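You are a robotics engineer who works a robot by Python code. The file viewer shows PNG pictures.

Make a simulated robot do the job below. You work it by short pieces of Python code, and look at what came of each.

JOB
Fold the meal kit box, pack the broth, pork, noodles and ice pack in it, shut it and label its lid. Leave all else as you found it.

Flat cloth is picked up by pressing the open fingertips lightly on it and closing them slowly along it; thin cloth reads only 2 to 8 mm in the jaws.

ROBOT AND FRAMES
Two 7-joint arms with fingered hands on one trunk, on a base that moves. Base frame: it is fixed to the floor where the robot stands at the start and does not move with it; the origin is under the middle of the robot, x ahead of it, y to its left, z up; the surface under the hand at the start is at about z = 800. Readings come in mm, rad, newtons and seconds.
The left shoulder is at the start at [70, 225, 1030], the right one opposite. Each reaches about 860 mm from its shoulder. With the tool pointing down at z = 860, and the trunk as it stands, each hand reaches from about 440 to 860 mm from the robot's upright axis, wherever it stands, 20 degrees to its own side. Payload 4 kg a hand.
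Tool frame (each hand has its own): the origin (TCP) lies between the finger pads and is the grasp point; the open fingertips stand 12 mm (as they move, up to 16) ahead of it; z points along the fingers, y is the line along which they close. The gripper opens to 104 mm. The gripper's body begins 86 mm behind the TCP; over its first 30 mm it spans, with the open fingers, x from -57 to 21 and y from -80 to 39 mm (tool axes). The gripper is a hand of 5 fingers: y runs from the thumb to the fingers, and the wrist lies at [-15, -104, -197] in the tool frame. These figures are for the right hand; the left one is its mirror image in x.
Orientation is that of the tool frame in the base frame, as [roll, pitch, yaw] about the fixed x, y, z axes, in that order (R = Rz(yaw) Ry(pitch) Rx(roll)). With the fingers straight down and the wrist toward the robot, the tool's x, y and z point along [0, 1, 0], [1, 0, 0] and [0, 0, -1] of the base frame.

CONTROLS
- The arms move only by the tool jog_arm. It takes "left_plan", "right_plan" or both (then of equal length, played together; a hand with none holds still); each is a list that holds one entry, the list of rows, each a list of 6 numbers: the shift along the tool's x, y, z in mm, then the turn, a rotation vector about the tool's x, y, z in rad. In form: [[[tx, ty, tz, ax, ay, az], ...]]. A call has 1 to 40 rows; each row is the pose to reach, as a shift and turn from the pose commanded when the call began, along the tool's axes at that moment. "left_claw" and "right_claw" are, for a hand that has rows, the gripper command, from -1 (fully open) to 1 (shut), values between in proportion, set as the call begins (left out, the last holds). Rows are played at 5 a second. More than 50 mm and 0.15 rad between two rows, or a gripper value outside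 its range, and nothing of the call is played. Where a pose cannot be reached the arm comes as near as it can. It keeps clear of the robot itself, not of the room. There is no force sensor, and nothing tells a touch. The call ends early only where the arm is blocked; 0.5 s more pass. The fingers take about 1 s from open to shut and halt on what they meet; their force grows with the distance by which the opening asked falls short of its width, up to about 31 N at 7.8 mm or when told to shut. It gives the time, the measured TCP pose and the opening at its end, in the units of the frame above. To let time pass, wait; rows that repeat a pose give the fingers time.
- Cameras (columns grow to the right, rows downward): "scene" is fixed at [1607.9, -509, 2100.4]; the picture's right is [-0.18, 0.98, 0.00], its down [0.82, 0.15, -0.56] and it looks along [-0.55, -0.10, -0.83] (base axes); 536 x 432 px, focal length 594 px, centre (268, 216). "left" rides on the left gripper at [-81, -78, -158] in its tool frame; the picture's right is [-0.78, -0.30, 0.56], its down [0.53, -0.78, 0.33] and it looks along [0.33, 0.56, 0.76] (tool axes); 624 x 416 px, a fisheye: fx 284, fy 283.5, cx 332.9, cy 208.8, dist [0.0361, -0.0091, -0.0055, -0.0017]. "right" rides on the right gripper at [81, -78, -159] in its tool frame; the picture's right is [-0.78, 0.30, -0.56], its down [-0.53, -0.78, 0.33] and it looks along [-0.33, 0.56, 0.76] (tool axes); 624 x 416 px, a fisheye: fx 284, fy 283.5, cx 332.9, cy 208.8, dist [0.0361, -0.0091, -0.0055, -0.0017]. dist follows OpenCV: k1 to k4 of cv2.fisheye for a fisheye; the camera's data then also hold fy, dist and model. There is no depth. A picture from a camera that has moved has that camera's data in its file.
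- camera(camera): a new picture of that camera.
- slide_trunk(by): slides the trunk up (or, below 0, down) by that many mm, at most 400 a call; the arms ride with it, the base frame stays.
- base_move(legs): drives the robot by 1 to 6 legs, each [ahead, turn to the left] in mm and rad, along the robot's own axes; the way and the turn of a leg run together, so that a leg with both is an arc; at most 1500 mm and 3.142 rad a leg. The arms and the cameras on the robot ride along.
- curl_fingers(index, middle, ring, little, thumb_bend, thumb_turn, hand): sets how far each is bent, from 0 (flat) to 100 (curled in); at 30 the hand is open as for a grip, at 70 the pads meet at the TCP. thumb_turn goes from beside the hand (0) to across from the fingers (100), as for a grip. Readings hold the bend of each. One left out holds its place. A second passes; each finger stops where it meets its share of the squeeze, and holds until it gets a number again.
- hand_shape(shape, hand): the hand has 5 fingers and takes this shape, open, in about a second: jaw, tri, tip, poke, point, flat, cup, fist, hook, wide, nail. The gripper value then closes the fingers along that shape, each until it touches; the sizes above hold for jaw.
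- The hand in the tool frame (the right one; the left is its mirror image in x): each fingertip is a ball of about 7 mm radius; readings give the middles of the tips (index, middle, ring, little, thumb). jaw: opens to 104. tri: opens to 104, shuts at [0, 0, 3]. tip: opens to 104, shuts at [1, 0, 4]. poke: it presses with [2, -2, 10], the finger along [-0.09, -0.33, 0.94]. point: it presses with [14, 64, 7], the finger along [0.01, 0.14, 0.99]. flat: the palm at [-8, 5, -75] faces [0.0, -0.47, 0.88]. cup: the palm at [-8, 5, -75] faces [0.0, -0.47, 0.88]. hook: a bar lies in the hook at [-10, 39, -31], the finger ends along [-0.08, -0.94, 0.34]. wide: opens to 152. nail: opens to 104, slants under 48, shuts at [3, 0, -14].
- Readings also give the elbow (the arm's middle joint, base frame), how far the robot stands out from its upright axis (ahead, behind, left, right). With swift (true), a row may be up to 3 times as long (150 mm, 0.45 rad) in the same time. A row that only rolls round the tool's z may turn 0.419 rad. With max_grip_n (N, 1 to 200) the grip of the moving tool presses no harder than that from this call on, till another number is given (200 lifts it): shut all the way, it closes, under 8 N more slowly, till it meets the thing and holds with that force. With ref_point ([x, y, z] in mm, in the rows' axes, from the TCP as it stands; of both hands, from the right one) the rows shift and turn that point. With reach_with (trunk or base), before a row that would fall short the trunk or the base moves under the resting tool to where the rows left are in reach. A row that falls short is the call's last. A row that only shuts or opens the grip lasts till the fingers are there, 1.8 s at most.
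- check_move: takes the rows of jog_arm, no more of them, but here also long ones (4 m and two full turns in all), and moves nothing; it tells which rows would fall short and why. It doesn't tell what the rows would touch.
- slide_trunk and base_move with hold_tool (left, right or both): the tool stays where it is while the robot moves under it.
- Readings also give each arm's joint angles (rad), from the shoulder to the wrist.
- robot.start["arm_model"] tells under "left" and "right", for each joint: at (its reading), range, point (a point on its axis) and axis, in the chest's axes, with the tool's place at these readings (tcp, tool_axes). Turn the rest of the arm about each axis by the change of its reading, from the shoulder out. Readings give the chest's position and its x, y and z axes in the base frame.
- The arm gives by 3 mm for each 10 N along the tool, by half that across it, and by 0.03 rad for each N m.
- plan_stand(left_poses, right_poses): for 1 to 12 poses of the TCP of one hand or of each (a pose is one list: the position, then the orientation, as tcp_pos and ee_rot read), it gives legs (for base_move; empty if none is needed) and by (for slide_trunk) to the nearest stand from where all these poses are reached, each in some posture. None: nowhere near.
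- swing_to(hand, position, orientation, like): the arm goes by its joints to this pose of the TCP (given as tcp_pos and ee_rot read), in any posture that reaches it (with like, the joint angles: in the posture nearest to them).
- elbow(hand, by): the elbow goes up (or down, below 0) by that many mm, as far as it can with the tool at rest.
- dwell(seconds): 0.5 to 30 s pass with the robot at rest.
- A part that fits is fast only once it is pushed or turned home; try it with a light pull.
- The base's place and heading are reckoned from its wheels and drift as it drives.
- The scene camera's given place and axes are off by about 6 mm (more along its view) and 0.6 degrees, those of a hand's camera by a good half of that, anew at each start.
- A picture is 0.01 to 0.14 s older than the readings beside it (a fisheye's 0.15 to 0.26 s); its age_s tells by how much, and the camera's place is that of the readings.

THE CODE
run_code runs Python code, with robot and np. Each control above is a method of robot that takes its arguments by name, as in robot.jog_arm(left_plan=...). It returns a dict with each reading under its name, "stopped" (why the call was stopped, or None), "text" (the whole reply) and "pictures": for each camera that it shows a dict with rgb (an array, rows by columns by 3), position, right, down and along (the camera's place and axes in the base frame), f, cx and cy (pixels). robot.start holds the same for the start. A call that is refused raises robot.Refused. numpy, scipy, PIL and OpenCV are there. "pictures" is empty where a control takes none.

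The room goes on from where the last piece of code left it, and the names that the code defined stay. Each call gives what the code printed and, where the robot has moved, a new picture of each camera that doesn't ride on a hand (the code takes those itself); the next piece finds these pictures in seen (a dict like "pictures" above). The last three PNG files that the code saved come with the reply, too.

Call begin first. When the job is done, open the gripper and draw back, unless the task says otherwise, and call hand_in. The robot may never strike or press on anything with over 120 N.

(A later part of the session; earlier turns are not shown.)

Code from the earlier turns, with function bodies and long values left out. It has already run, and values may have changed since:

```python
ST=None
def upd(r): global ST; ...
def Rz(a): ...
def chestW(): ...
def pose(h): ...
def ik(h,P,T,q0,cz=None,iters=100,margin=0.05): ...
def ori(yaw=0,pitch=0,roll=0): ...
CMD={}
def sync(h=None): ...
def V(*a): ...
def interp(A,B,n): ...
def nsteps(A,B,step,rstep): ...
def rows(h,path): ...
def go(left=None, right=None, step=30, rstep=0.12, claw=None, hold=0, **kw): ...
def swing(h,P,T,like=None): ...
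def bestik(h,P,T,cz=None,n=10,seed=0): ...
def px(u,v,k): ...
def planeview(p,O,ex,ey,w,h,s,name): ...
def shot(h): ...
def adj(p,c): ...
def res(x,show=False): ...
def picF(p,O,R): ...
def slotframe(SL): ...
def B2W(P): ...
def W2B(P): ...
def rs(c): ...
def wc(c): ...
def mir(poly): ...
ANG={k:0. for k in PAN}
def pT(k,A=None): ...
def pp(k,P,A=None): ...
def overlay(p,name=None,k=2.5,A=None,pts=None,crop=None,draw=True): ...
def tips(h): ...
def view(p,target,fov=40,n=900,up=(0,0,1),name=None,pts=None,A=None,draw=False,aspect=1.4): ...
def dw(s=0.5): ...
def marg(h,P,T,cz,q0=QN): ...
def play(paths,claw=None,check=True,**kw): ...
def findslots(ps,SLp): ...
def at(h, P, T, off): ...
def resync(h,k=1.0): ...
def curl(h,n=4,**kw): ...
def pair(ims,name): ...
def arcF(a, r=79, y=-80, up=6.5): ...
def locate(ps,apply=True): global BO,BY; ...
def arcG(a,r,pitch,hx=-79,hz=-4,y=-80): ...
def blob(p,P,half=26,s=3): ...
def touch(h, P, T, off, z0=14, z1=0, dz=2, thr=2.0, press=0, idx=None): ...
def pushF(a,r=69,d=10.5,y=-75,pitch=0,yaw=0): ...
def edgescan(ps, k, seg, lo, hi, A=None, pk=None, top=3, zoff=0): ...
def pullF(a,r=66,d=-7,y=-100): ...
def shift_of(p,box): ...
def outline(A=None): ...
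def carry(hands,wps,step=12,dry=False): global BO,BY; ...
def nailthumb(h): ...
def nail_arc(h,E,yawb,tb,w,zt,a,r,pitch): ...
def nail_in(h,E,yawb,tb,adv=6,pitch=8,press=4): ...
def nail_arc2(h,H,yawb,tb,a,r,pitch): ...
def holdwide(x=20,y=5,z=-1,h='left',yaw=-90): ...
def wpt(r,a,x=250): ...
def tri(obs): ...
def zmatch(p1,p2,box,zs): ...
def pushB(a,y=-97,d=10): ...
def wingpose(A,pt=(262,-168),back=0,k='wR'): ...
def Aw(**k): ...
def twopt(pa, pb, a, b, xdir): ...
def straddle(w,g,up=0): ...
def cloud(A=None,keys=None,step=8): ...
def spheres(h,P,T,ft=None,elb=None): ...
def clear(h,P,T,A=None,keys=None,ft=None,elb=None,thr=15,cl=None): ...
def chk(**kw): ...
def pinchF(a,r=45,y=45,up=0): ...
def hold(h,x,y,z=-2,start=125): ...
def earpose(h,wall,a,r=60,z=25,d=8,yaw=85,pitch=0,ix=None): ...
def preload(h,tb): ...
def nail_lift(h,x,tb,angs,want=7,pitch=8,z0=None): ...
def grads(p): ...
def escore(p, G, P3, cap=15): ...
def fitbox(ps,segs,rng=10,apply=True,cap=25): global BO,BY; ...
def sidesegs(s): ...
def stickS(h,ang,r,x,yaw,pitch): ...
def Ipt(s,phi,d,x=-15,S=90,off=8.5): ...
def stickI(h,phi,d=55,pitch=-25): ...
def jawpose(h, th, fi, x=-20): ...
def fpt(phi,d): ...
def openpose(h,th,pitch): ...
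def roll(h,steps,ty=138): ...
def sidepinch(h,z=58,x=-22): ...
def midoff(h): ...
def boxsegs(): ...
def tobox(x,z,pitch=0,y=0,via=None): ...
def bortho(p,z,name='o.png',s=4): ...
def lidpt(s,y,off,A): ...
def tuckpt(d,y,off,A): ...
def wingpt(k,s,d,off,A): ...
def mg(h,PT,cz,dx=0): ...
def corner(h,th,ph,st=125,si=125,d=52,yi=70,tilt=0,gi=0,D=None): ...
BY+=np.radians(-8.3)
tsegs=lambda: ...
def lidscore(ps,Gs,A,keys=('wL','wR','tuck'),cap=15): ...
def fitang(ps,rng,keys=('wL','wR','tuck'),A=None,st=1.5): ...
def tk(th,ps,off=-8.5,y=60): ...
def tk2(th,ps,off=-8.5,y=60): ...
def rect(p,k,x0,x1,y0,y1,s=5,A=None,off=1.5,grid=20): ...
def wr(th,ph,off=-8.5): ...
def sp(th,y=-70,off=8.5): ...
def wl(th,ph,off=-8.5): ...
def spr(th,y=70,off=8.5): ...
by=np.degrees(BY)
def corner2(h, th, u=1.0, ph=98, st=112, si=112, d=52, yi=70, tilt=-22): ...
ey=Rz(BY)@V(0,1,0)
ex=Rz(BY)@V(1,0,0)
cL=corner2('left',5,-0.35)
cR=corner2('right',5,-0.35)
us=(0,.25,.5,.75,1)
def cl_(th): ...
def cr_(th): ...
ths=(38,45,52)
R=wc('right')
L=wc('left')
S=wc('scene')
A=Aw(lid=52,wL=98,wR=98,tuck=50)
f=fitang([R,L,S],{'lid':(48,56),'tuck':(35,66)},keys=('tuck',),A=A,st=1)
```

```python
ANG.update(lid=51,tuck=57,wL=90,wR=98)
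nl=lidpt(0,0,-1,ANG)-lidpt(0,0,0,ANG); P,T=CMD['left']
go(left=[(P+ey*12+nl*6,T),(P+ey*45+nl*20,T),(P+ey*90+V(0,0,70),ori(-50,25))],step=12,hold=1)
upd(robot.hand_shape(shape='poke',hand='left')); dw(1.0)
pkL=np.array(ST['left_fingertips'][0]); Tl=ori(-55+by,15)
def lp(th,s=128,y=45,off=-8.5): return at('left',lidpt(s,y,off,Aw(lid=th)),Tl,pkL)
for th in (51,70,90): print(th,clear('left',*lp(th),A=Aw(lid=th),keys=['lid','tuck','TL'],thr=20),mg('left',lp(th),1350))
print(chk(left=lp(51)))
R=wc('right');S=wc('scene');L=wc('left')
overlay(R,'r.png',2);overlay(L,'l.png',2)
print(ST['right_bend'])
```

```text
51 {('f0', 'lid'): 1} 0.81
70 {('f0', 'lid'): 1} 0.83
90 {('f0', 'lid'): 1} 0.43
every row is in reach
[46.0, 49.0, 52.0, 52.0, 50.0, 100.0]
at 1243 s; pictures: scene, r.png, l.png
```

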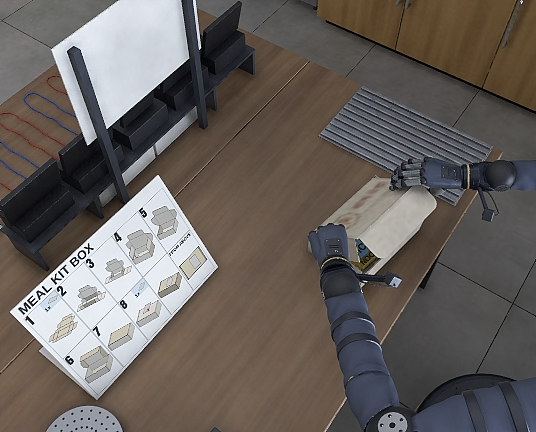

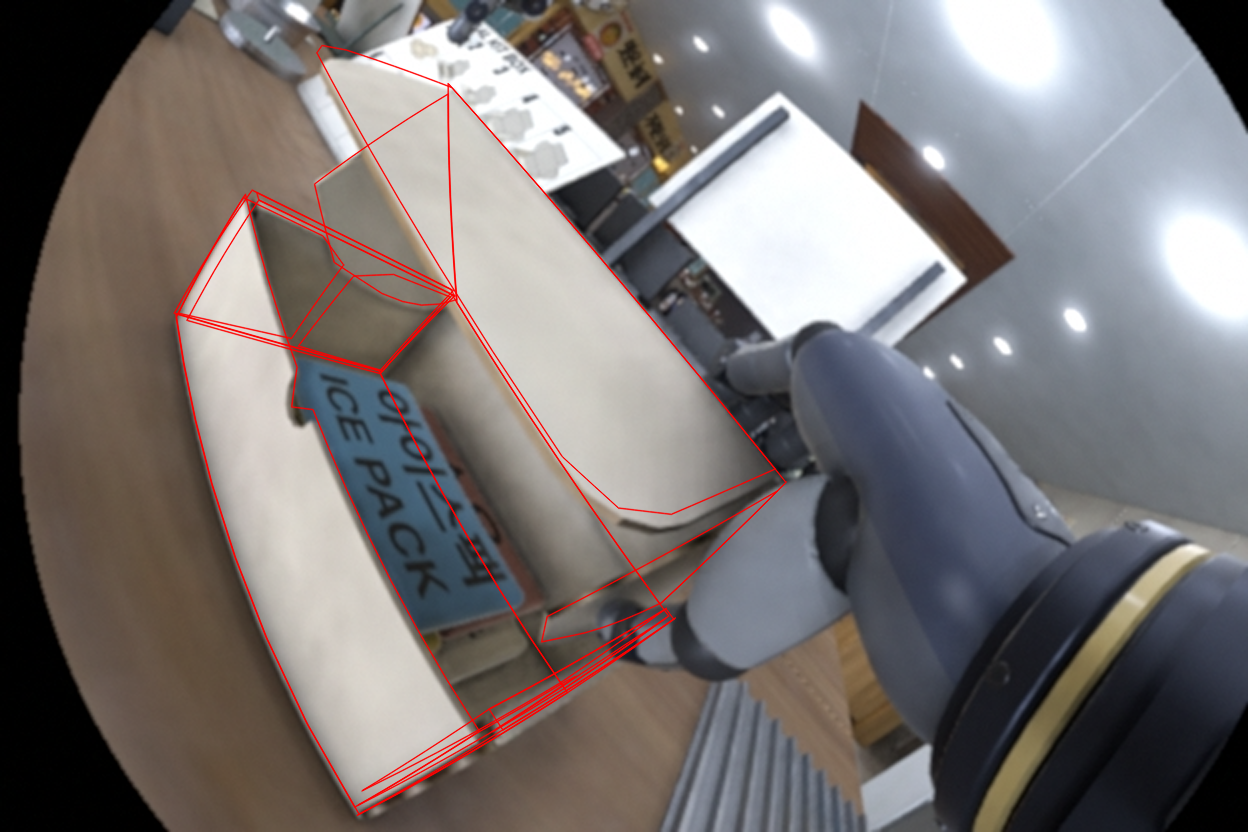

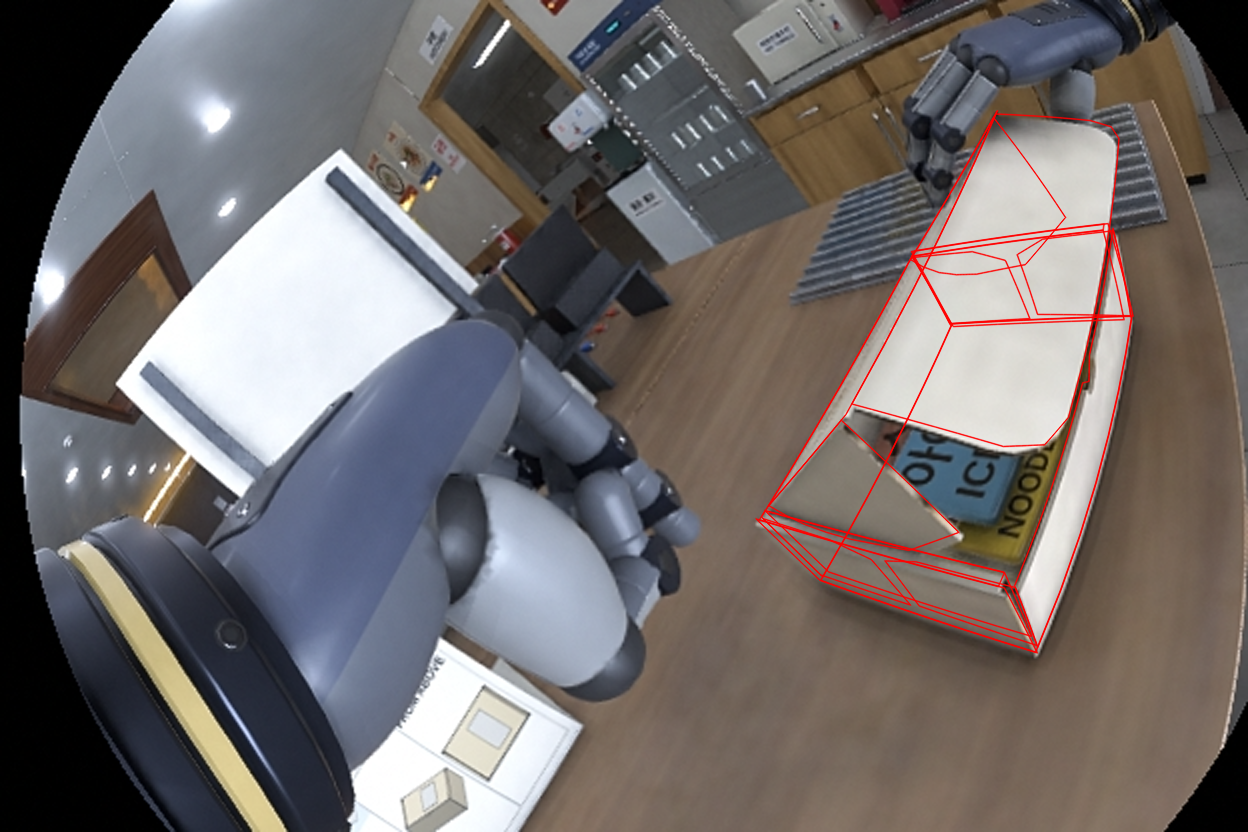

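```python
go(left=[lp(52,y=90,off=-60),lp(52,off=-30)],step=18,hold=1); resync('left',0.8)
go(left=lp(52),step=6,hold=1)
P,T=CMD['right']
go(right=[(P-ey*8+nl*5,T),(P-ey*45+nl*22,T),(P-ey*100+V(0,0,50),ori(30,25))],claw={'right':-0.6},step=10,hold=1)
go(right=(V(330,-290,1010),ori(20,10)),step=25)
upd(robot.hand_shape(shape='flat',hand='right')); dw(1.0)
curl('right',index=0,middle=100,ring=100,little=100,thumb_bend=100)
ixR=np.array(ST['right_fingertips'][0]); print(ixR)
R=wc('right');S=wc('scene');L=wc('left'); ANG.update(wR=90,wL=90)
f=fitang([R,L,S],{'lid':(46,58),'tuck':(45,70)},keys=('tuck',),st=1);ANG.update(f)
overlay(R,'r.png',2);overlay(L,'l.png',2)
for yaw,pit in ((25,0),(25,-10),(35,0),(15,0)):
  Tt=ori(yaw+by,pit)
  for th,ps in ((52,60),(52,85),(52,105),(68,105)):
    A=Aw(lid=th,tuck=ps); PT=at('right',tuckpt(45,-25,-8.5,A),Tt,ixR)
    print(yaw,pit,th,ps,W2B(PT[0]+Tt@ixR).round(),clear('right',*PT,A=A,keys=['tuck','F','TR'],thr=15),mg('right',PT,1350),chk(right=PT,left=lp(th))[:90])
```

```text
left err [2.7 0.1 2.3] 0.003
[ 10.8  96.2 -23.8]
['lid', 'tuck'] [(9.3, [49.0, 61.0]), (9.1, [49.0, 60.0]), (9.1, [49.0, 62.0]), (9.0, [50.0, 56.0])]
25 0 52 60 [-91. -25. 172.] {('f0', 'tuck'): 1} 0.31 every row is in reach
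25 0 52 85 [-83. -25. 154.] {('f0', 'tuck'): 1} 0.37 every row is in reach
25 0 52 105 [-71. -25. 143.] {('f0', 'tuck'): 1} 0.43 every row is in reach
25 0 68 105 [-82. -25.  98.] {('f0', 'tuck'): 1, ('f0', 'F'): 9} 0.52 every row is in reach
25 -10 52 60 [-91. -25. 172.] {('f0', 'tuck'): 1} 0.34 every row is in reach
25 -10 52 85 [-83. -25. 154.] {('f0', 'tuck'): 1} 0.4 every row is in reach
25 -10 52 105 [-71. -25. 143.] {('f0', 'tuck'): 1} 0.46 every row is in reach
25 -10 68 105 [-82. -25.  98.] {('f0', 'tuck'): 1, ('f0', 'F'): 9} 0.53 every row is in reach
35 0 52 60 [-91. -25. 172.] {('f0', 'tuck'): 1} 0.35 every row is in reach
35 0 52 85 [-83. -25. 154.] {('f0', 'tuck'): 1} 0.42 every row is in reach
35 0 52 105 [-71. -25. 143.] {('f0', 'tuck'): 1} 0.47 every row is in reach
35 0 68 105 [-82. -25.  98.] {('f0', 'tuck'): 1, ('f0', 'F'): 9} 0.56 every row is in reach
15 0 52 60 [-91. -25. 172.] {('f0', 'tuck'): 1} 0.3 every row is in reach
15 0 52 85 [-83. -25. 154.] {('f0', 'tuck'): 1} 0.36 every row is in reach
15 0 52 105 [-71. -25. 143.] {('f0', 'tuck'): 1} 0.42 every row is in reach
15 0 68 105 [-82. -25.  98.] {('f0', 'tuck'): 1, ('f0', 'F'): 9} 0.51 every row is in reach
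at 1258 s; pictures: scene, r.png, l.png
```

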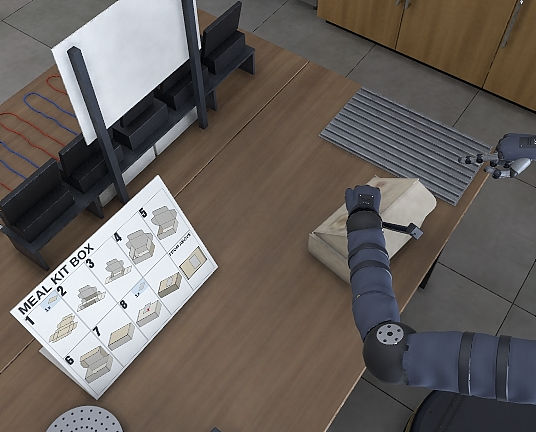

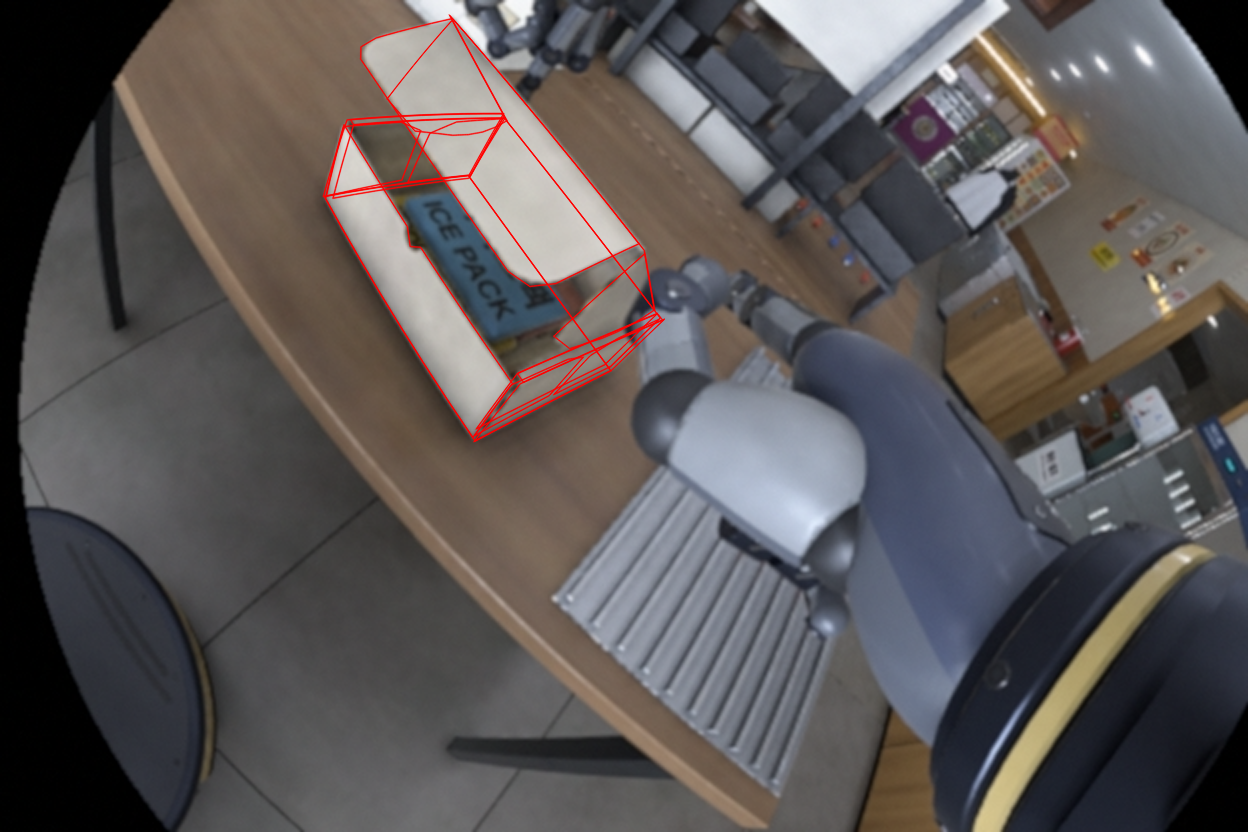

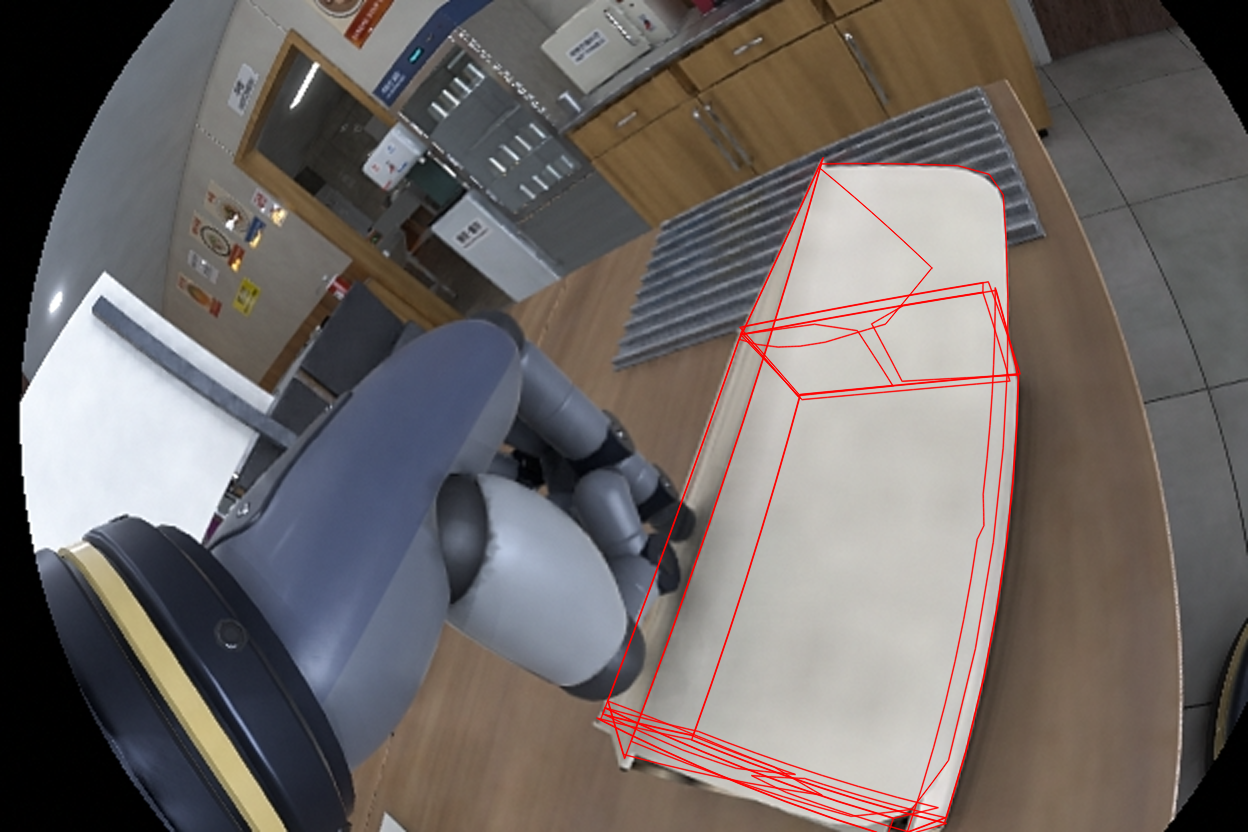

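```python
Tt=ori(25+by,-5)
def tp(th,ps,d=62,off=-8.5,y=0): return at('right',tuckpt(d,y,off,Aw(lid=th,tuck=ps)),Tt,ixR)
go(right=[tp(50,61,66,-50,-60),tp(50,61,66,-22)],step=20,hold=1); resync('right',0.8)
go(right=[tp(50,61,66),tp(50,72,65),tp(50,84,63),tp(51,94,62),tp(52,102,61)],step=6,hold=2)
dw(0.5);R=wc('right');S=wc('scene');L=wc('left'); A=Aw(lid=52,tuck=102)
fitbox([R,L],[s for s in tsegs()],rng=4,apply=False)
overlay(R,'r.png',2,A=A);overlay(L,'l.png',2,A=A);overlay(S,'s.png',4,A=A,crop=(260,80,530,330))
print(W2B(tips('right'))[0],W2B(tp(52,102,61)[0]+Tt@ixR),ST['right_bend'],W2B(tips('left'))[0],W2B(lidpt(128,45,-8.5,A)))
```

```text
fit [-4.5  4.5  0.5] score 4.1
[-87.6  -6.5 121.7] [-80.    0.  129.6] [10.0, 100.0, 100.0, 100.0, 100.0, 25.0] [-12.1  44.9 167.7] [-13.6  45.  166.5]
at 1266 s; pictures: scene, r.png, l.png, s.png
```

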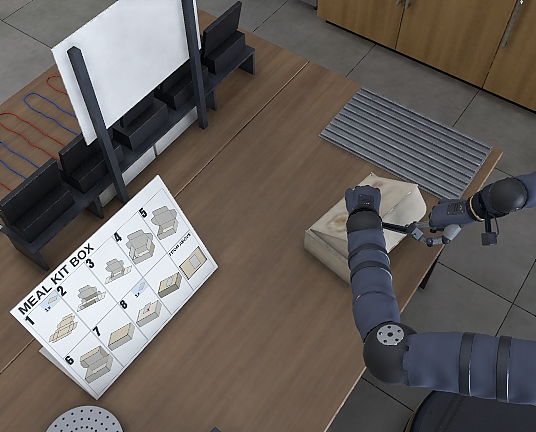

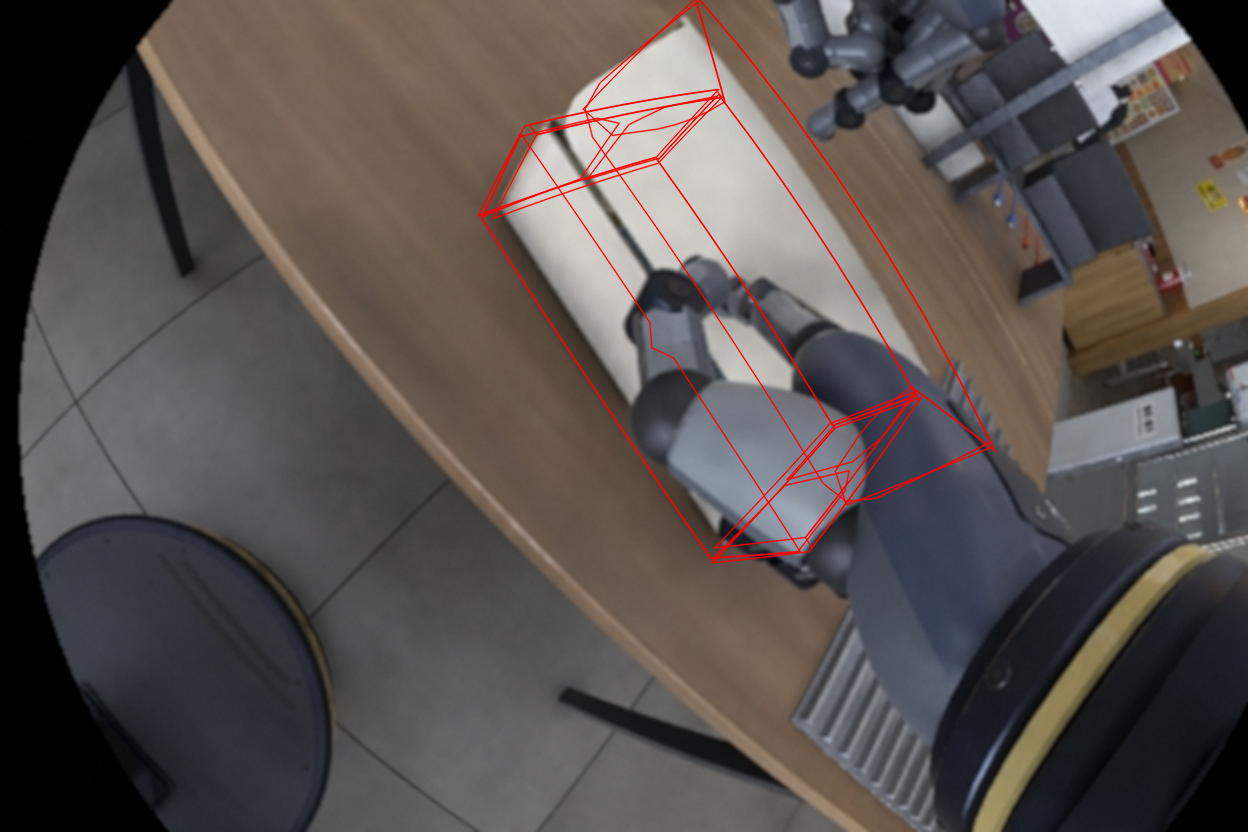

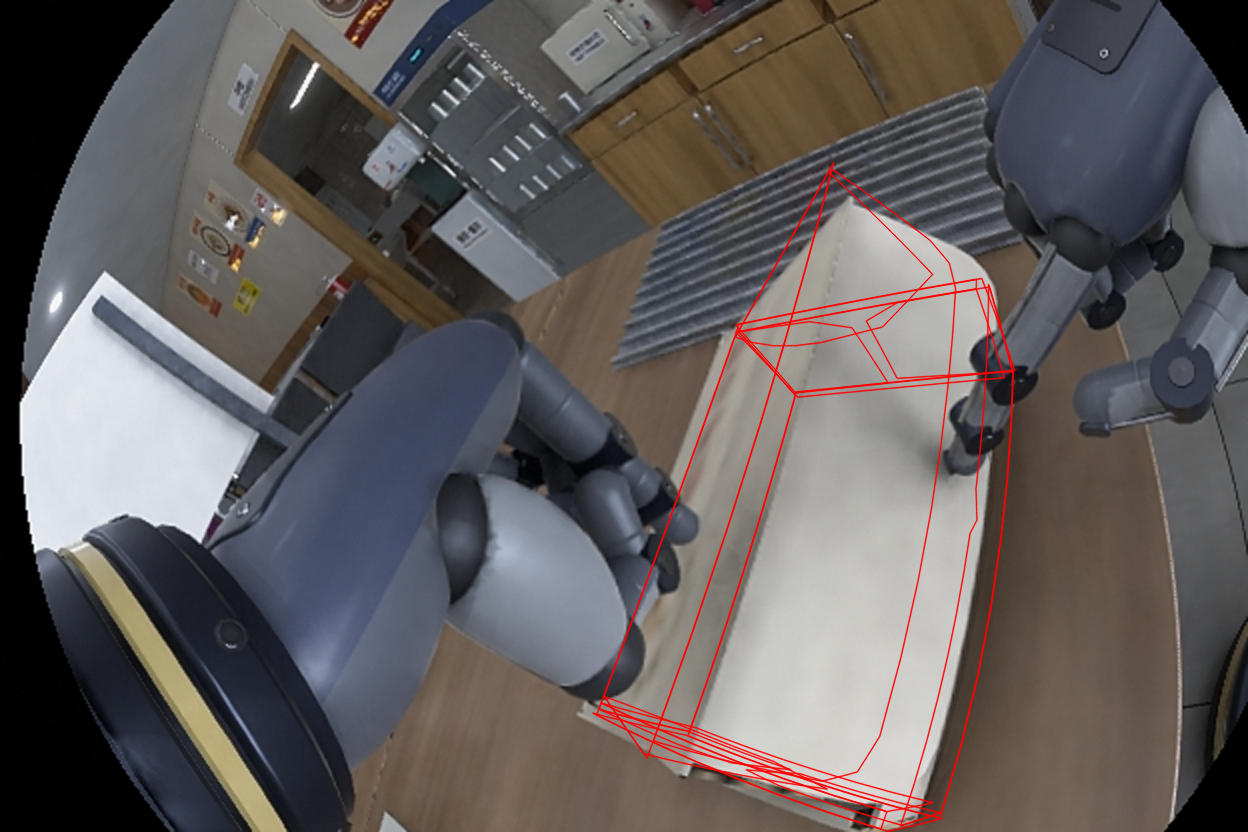

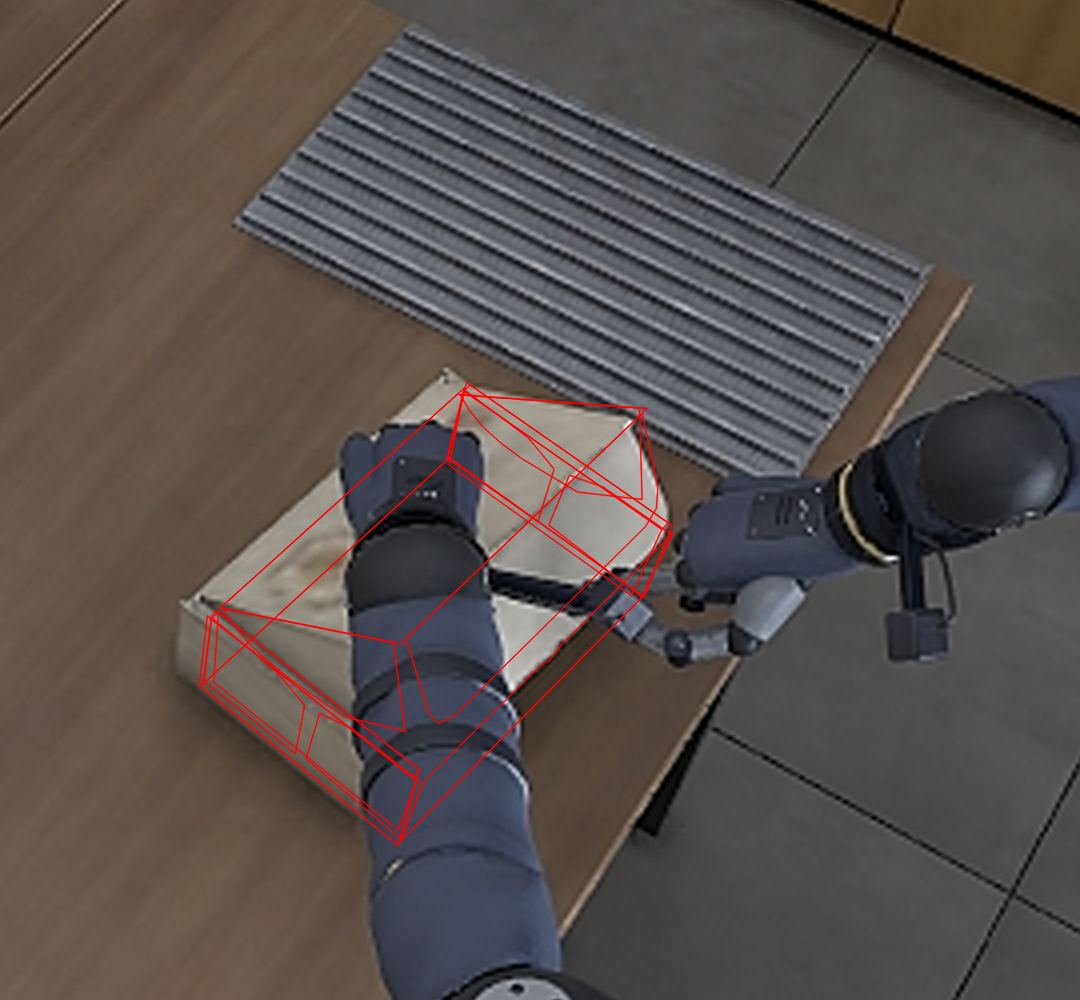

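```python
BO=B2W([13,1,0])
segs2=[('F',(-163,-120),(-163,-15)),('F',(-163,15),(-163,120)),('F',(-80,-120),(-80,0)),('F',(-80,0),(-80,120)),('SL',(-80,212),(80,212)),('SL',(-80,127),(80,127)),('B',(163,-120),(163,0)),('B',(163,0),(163,120))]
for ps in ([R],[L],[S]): fitbox(ps,segs2,rng=5,apply=False)
fitbox([R,L,S],segs2,rng=5)
for ps in ([R],[L],[S],[R,L,S]): f=fitang(ps,{'lid':(52,68),'tuck':(70,100)},keys=('tuck',),st=1.5)
ANG.update(f)
overlay(R,'r.png',2);overlay(L,'l.png',2);overlay(S,'s.png',4,crop=(260,80,530,330))
print(W2B(tips('right'))[0],W2B(tuckpt(76,0,0,ANG)),W2B(tuckpt(0,0,0,ANG)))
```

```text
fit [ 3.   5.5 -0.3] score 7.5
fit [-1.  4. -0.] score 10.3
fit [ 3.5 -2.5 -1.2] score 9.4
fit [ 2.  -2.5 -1.2] score 6.8
box [545.7 -90.6 804.8] -8.8
['lid', 'tuck'] [(7.3, [58.0, 76.0]), (7.2, [58.0, 74.5]), (7.2, [58.0, 77.5]), (7.0, [58.0, 73.0])]
['lid', 'tuck'] [(8.6, [62.5, 76.0]), (8.2, [61.0, 74.5]), (7.7, [61.0, 76.0]), (7.3, [61.0, 73.0])]
['lid', 'tuck'] [(8.5, [59.5, 80.5]), (8.5, [61.0, 82.0]), (8.5, [59.5, 82.0]), (8.4, [59.5, 79.0])]
['lid', 'tuck'] [(6.3, [59.5, 77.5]), (6.2, [58.0, 80.5]), (6.1, [59.5, 76.0]), (6.1, [58.0, 79.0])]
[-102.5   -7.2  121.7] [-109.4    0.   107.6] [-57.6  -0.  163.2]
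at 1266 s; pictures: r.png, l.png, s.png
```

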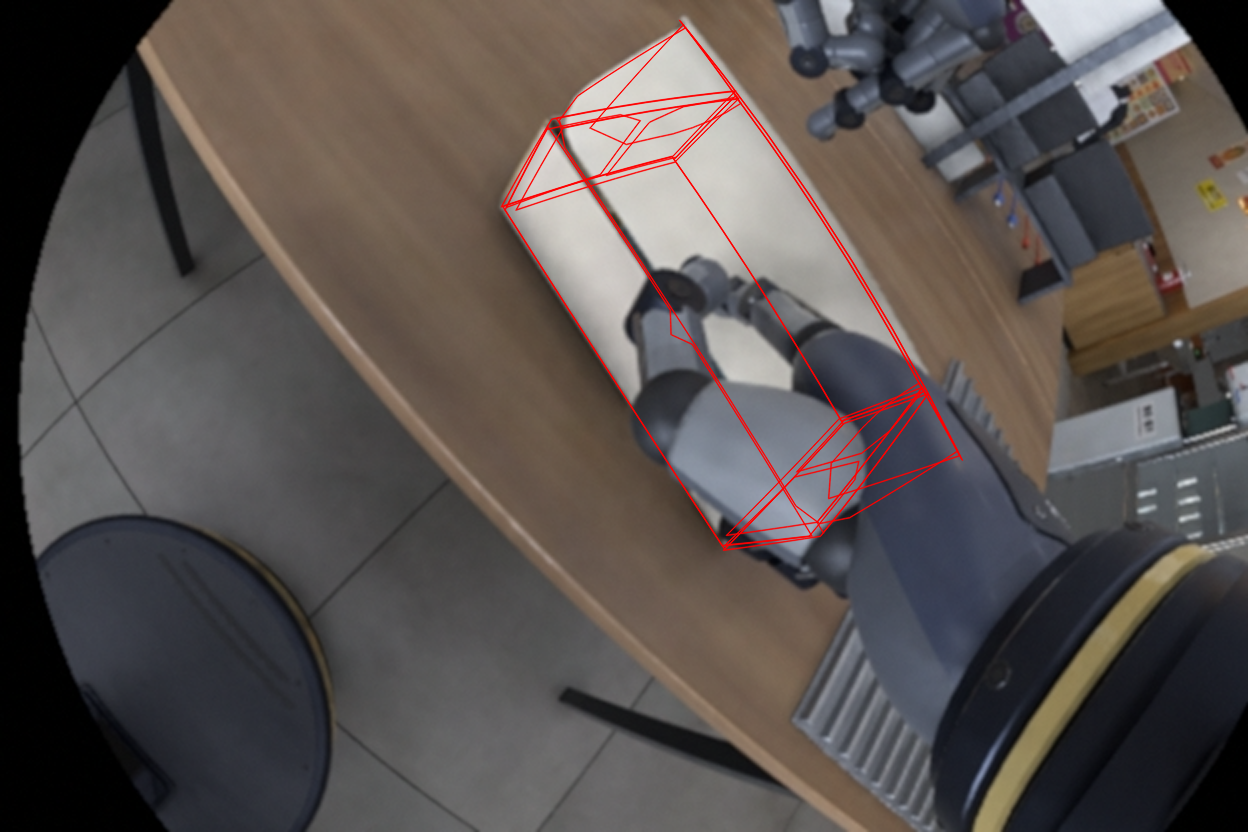

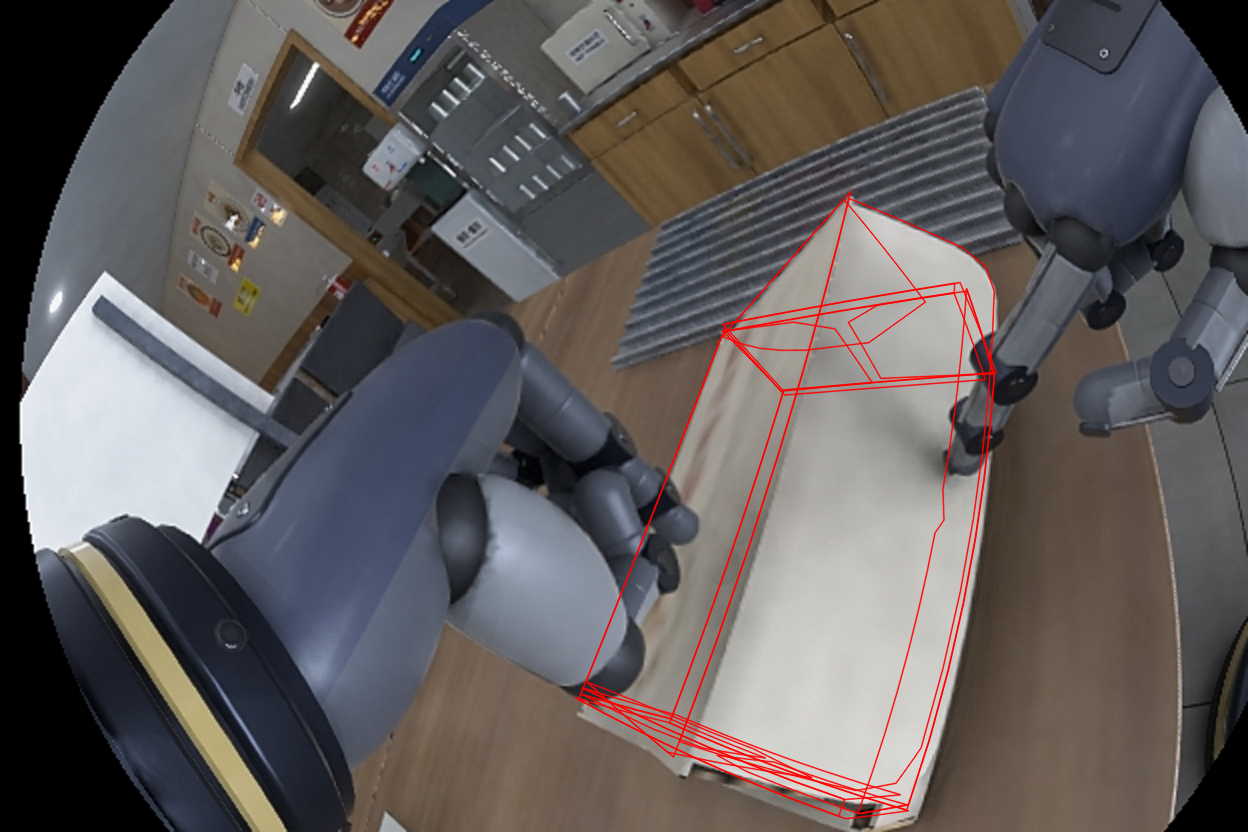

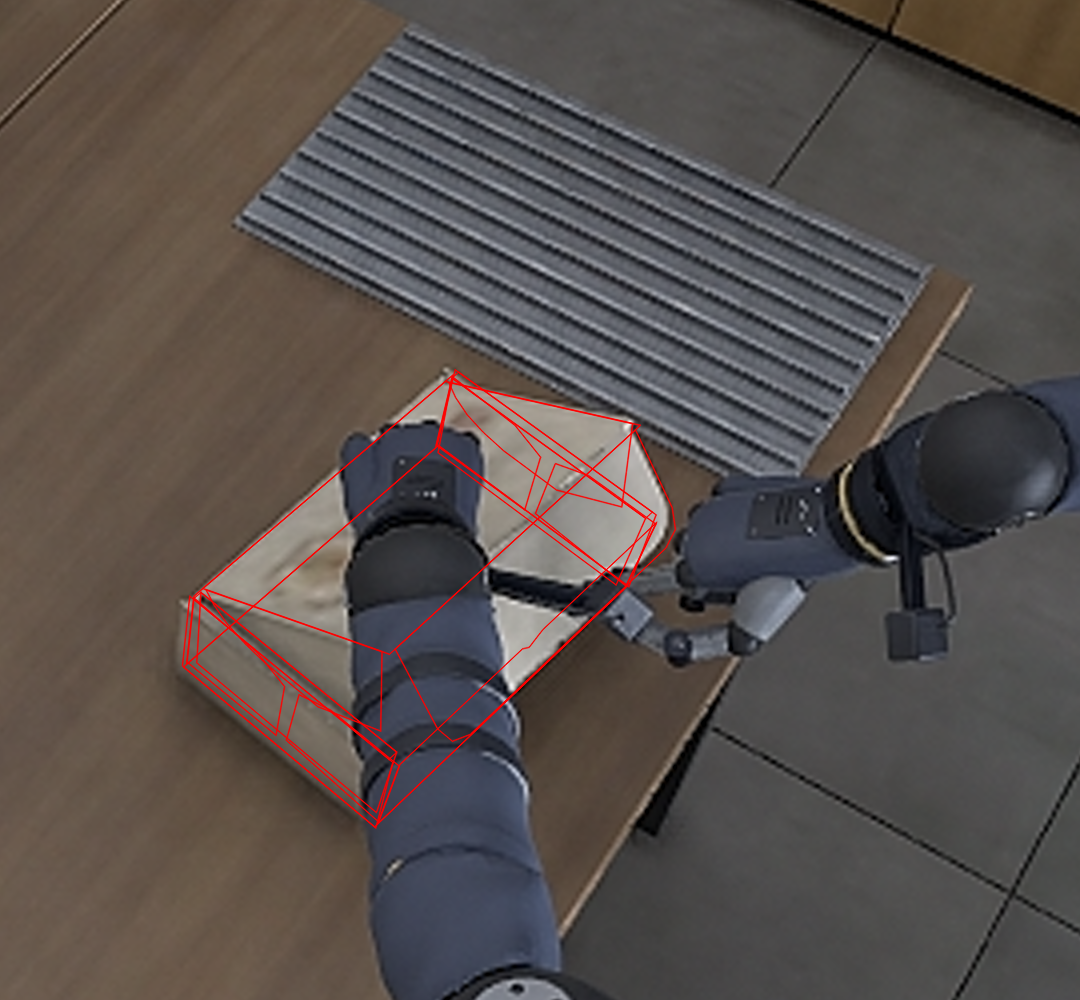

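```python
BO=B2W([-0.5,3.5,0]); BY+=np.radians(0.7); by=np.degrees(BY); ANG.update(lid=60,tuck=78)
Tb=ori(-75+by,19)
def bk(x,z,y=10): return at('left',B2W([x,y,z]),Tb,pkL)
for yaw in (-60,-75,-90):
    Tb=ori(yaw+by,19); PT=bk(90.5,58); print(yaw,clear('left',*PT,keys=['lid','B','TL','tuck'],thr=25,elb=marg('left',*PT,1350)[2][3]),mg('left',PT,1350),chk(left=PT))
for yaw,pit in ((25,30),(35,30),(15,30),(25,20)):
    T_=ori(yaw+by,pit)
    print(yaw,pit,[mg('right',at('right',B2W(p),T_,ixR),1350) for p in ([-102,0,122],[-80,0,122],[-82,0,95])],clear('right',*at('right',B2W([-82,0,95]),T_,ixR),A=Aw(lid=67,tuck=105),keys=['F','tuck'],thr=25),chk(right=at('right',B2W([-102,0,122]),T_,ixR)))
```

```text
-60 {('f0', 'lid'): -1, ('f0', 'B'): -1, ('f1', 'lid'): 17, ('f1', 'B'): 17, ('f4', 'lid'): 7, ('f4', 'B'): 10, ('cam', 'lid'): 6, ('cam', 'tuck'): 6} -1.0 left hand would fall short: row 1 (row 1: the arm is stretched; short by 54.0 mm and 0.035 rad; the last pose is in reach with the trunk moved by -150.0 mm; with reach_with the robot looks for a place from which the rows are in reach)
-75 {('f0', 'lid'): -1, ('f0', 'B'): -2, ('f1', 'lid'): 20, ('f1', 'B'): 20, ('f4', 'lid'): 8, ('f4', 'B'): 11, ('cam', 'lid'): 17, ('cam', 'tuck'): 20} -1.0 left hand would fall short: row 1 (row 1: the arm is stretched; short by 73.0 mm and 0.157 rad; no clear posture reaches the last pose from here; it does with the base 100.0 mm ahead and 0.0 to the left and the trunk moved by -150.0; with reach_with the robot 
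-90 {('f0', 'lid'): -2, ('f0', 'B'): -2, ('f1', 'lid'): 23, ('f1', 'B'): 23, ('f4', 'lid'): 11, ('f4', 'B'): 12} -1.0 left hand would fall short: row 1 (row 1: joint 4 at its end (1 is at the shoulder); short by 87.0 mm and 0.314 rad; no clear posture reaches the last pose from here; it does with the base 200.0 mm ahead and 0.0 to the left and the trunk moved by -150.0; with 
25 30 [0.71, 0.75, 0.85] {('f0', 'F'): -3, ('f0', 'tuck'): 0} every row is in reach
35 30 [0.74, 0.79, 0.88] {('f0', 'F'): -3, ('f0', 'tuck'): -1} every row is in reach
15 30 [0.71, 0.75, 0.85] {('f0', 'F'): -3, ('f0', 'tuck'): 1} every row is in reach
25 20 [0.58, 0.63, 0.71] {('f0', 'F'): -4, ('f0', 'tuck'): 2} every row is in reach
at 1267 s; pictures: scene
```

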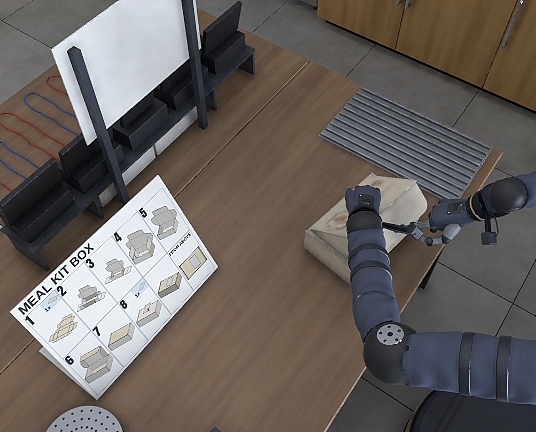

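```python
for cz in (1250,1200,1150,1100):
  for dx in (0,-40):
    o=[]
    for yaw,pit in ((-45,19),(-60,19),(-60,30),(-75,19)):
        Tb=ori(yaw+by,pit); o.append(mg('left',bk(90.5,58,20),cz,dx))
    T_=ori(28+by,30)
    print(cz,dx,o,[mg('right',at('right',B2W(p),T_,ixR),cz,dx) for p in ([-102,0,122],[-80,0,122],[-82,0,95])], mg('left',lp(90),cz,dx))
```

```text
1250 0 [0.42, -1.0, -1.0, -1.0] [0.38, 0.43, 0.51] 0.87
1250 -40 [0.59, 0.46, 0.52, -1.0] [0.3, 0.34, 0.42] 0.88
1200 0 [0.51, 0.32, 0.37, -1.0] [0.24, 0.3, 0.36] 0.9
1200 -40 [0.64, 0.53, 0.55, 0.32] [0.16, 0.2, 0.27] 0.8
1150 0 [0.55, 0.41, 0.46, -1.0] [0.12, 0.18, 0.24] 0.91
1150 -40 [0.67, 0.58, 0.61, 0.41] [0.03, 0.08, 0.14] 0.74
1100 0 [0.58, 0.46, 0.51, -1.0] [0.03, 0.09, 0.13] 0.88
1100 -40 [0.68, 0.6, 0.65, 0.45] [-1.0, -1.0, 0.02] 0.71
at 1267 s; pictures: none, as the robot has not moved
```

```python
cl=cloud(Aw(lid=55,tuck=100),['lid','B','TL','tuck'])
for cz in (1230,1200):
  for yaw in (-30,-45,-55):
    for pit in (0,8,15):
        Tb=ori(yaw+by,pit); PT=bk(90.5,64,15); m,q,pts=marg('left',*PT,cz)
        print(cz,yaw,pit,round(m,2),{k:v for k,v in clear('left',*PT,cl=cl,thr=20,elb=pts[3]).items() if k[1]!='B'})
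```

```text
1230 -30 0 0.25 {('f0', 'lid'): 6, ('f4', 'lid'): 18}
1230 -30 8 0.4 {('f0', 'lid'): 4, ('f4', 'lid'): 14}
1230 -30 15 0.48 {('f0', 'lid'): 2, ('f1', 'lid'): 17, ('f4', 'lid'): 8, ('wrist', 'lid'): 14, ('wrist', 'tuck'): 14, ('cam', 'lid'): 7, ('cam', 'tuck'): 7}
1230 -45 0 -1 {('f0', 'lid'): 4, ('f4', 'lid'): 18}
1230 -45 8 0.33 {('f0', 'lid'): 3, ('f4', 'lid'): 14}
1230 -45 15 0.42 {('f0', 'lid'): 1, ('f4', 'lid'): 11, ('cam', 'lid'): 7, ('cam', 'tuck'): 7}
1230 -55 0 -1 {('f0', 'lid'): 3, ('f4', 'lid'): 18}
1230 -55 8 -1 {('f0', 'lid'): 2, ('f4', 'lid'): 15}
1230 -55 15 0.3 {('f0', 'lid'): 0, ('f4', 'lid'): 12, ('cam', 'lid'): 7, ('cam', 'tuck'): 7}
1200 -30 0 0.3 {('f0', 'lid'): 6, ('f4', 'lid'): 18}
1200 -30 8 0.43 {('f0', 'lid'): 4, ('f4', 'lid'): 14}
1200 -30 15 0.51 {('f0', 'lid'): 2, ('f1', 'lid'): 17, ('f4', 'lid'): 8, ('wrist', 'lid'): 14, ('wrist', 'tuck'): 14, ('cam', 'lid'): 7, ('cam', 'tuck'): 7}
1200 -45 0 0.19 {('f0', 'lid'): 4, ('f4', 'lid'): 18}
1200 -45 8 0.37 {('f0', 'lid'): 3, ('f4', 'lid'): 14}
1200 -45 15 0.46 {('f0', 'lid'): 1, ('f4', 'lid'): 11, ('cam', 'lid'): 7, ('cam', 'tuck'): 7}
1200 -55 0 -1 {('f0', 'lid'): 3, ('f4', 'lid'): 18}
1200 -55 8 0.26 {('f0', 'lid'): 2, ('f4', 'lid'): 15}
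1200 -55 15 0.37 {('f0', 'lid'): 0, ('f4', 'lid'): 12, ('cam', 'lid'): 7, ('cam', 'tuck'): 7}
at 1267 s; pictures: none, as the robot has not moved
```

```python
P,T=CMD['left']; go(left=(P+V(15,0,20),T),step=15)
t0=W2B(tips('right'))[0]
r=upd(robot.slide_trunk(by=-130,hold_tool='both')); print(r['text'][:200]); sync()
print(ST['chest position'],t0,W2B(tips('right'))[0],ST['right_bend'])
Tb=ori(-42+by,7)
go(left=[bk(70,165,25),bk(108,130,15),bk(106,64,15)],step=18,hold=1); resync('left',0.8)
go(left=bk(90.5,64,15),step=4,hold=1)
dw(0.5);R=wc('right');S=wc('scene');L=wc('left')
print(W2B(tips('left'))[0],ST['left_bend'])
overlay(R,'r.png',2);overlay(L,'l.png',2);overlay(S,'s.png',4,crop=(260,80,530,330))
```

```text
t: 1271.0
left_tcp_pos: [758.7, -427.6, 996.6]
left_ee_rot: [2.881, -0.003, -1.589]
left_grip_width: 0.0
left_shape: poke
left_bend: [71.0, 93.0, 95.0, 96.0, 100.0, 100.0]
left_fingertips: [[-3.8, 0.2
[1079.5, 92.1, 1220.8] [-93.7  -4.  131.4] [-100.8    3.   128.4] [4.0, 100.0, 100.0, 100.0, 100.0, 25.0]
left err [ 0.4  3.7 -0.5] 0.005
left err [ 1.  -3.2 -0.1] 0.006
[92.6 11.2 64.4] [71.0, 93.0, 95.0, 96.0, 100.0, 100.0]
at 1276 s; pictures: scene, r.png, l.png, s.png
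```

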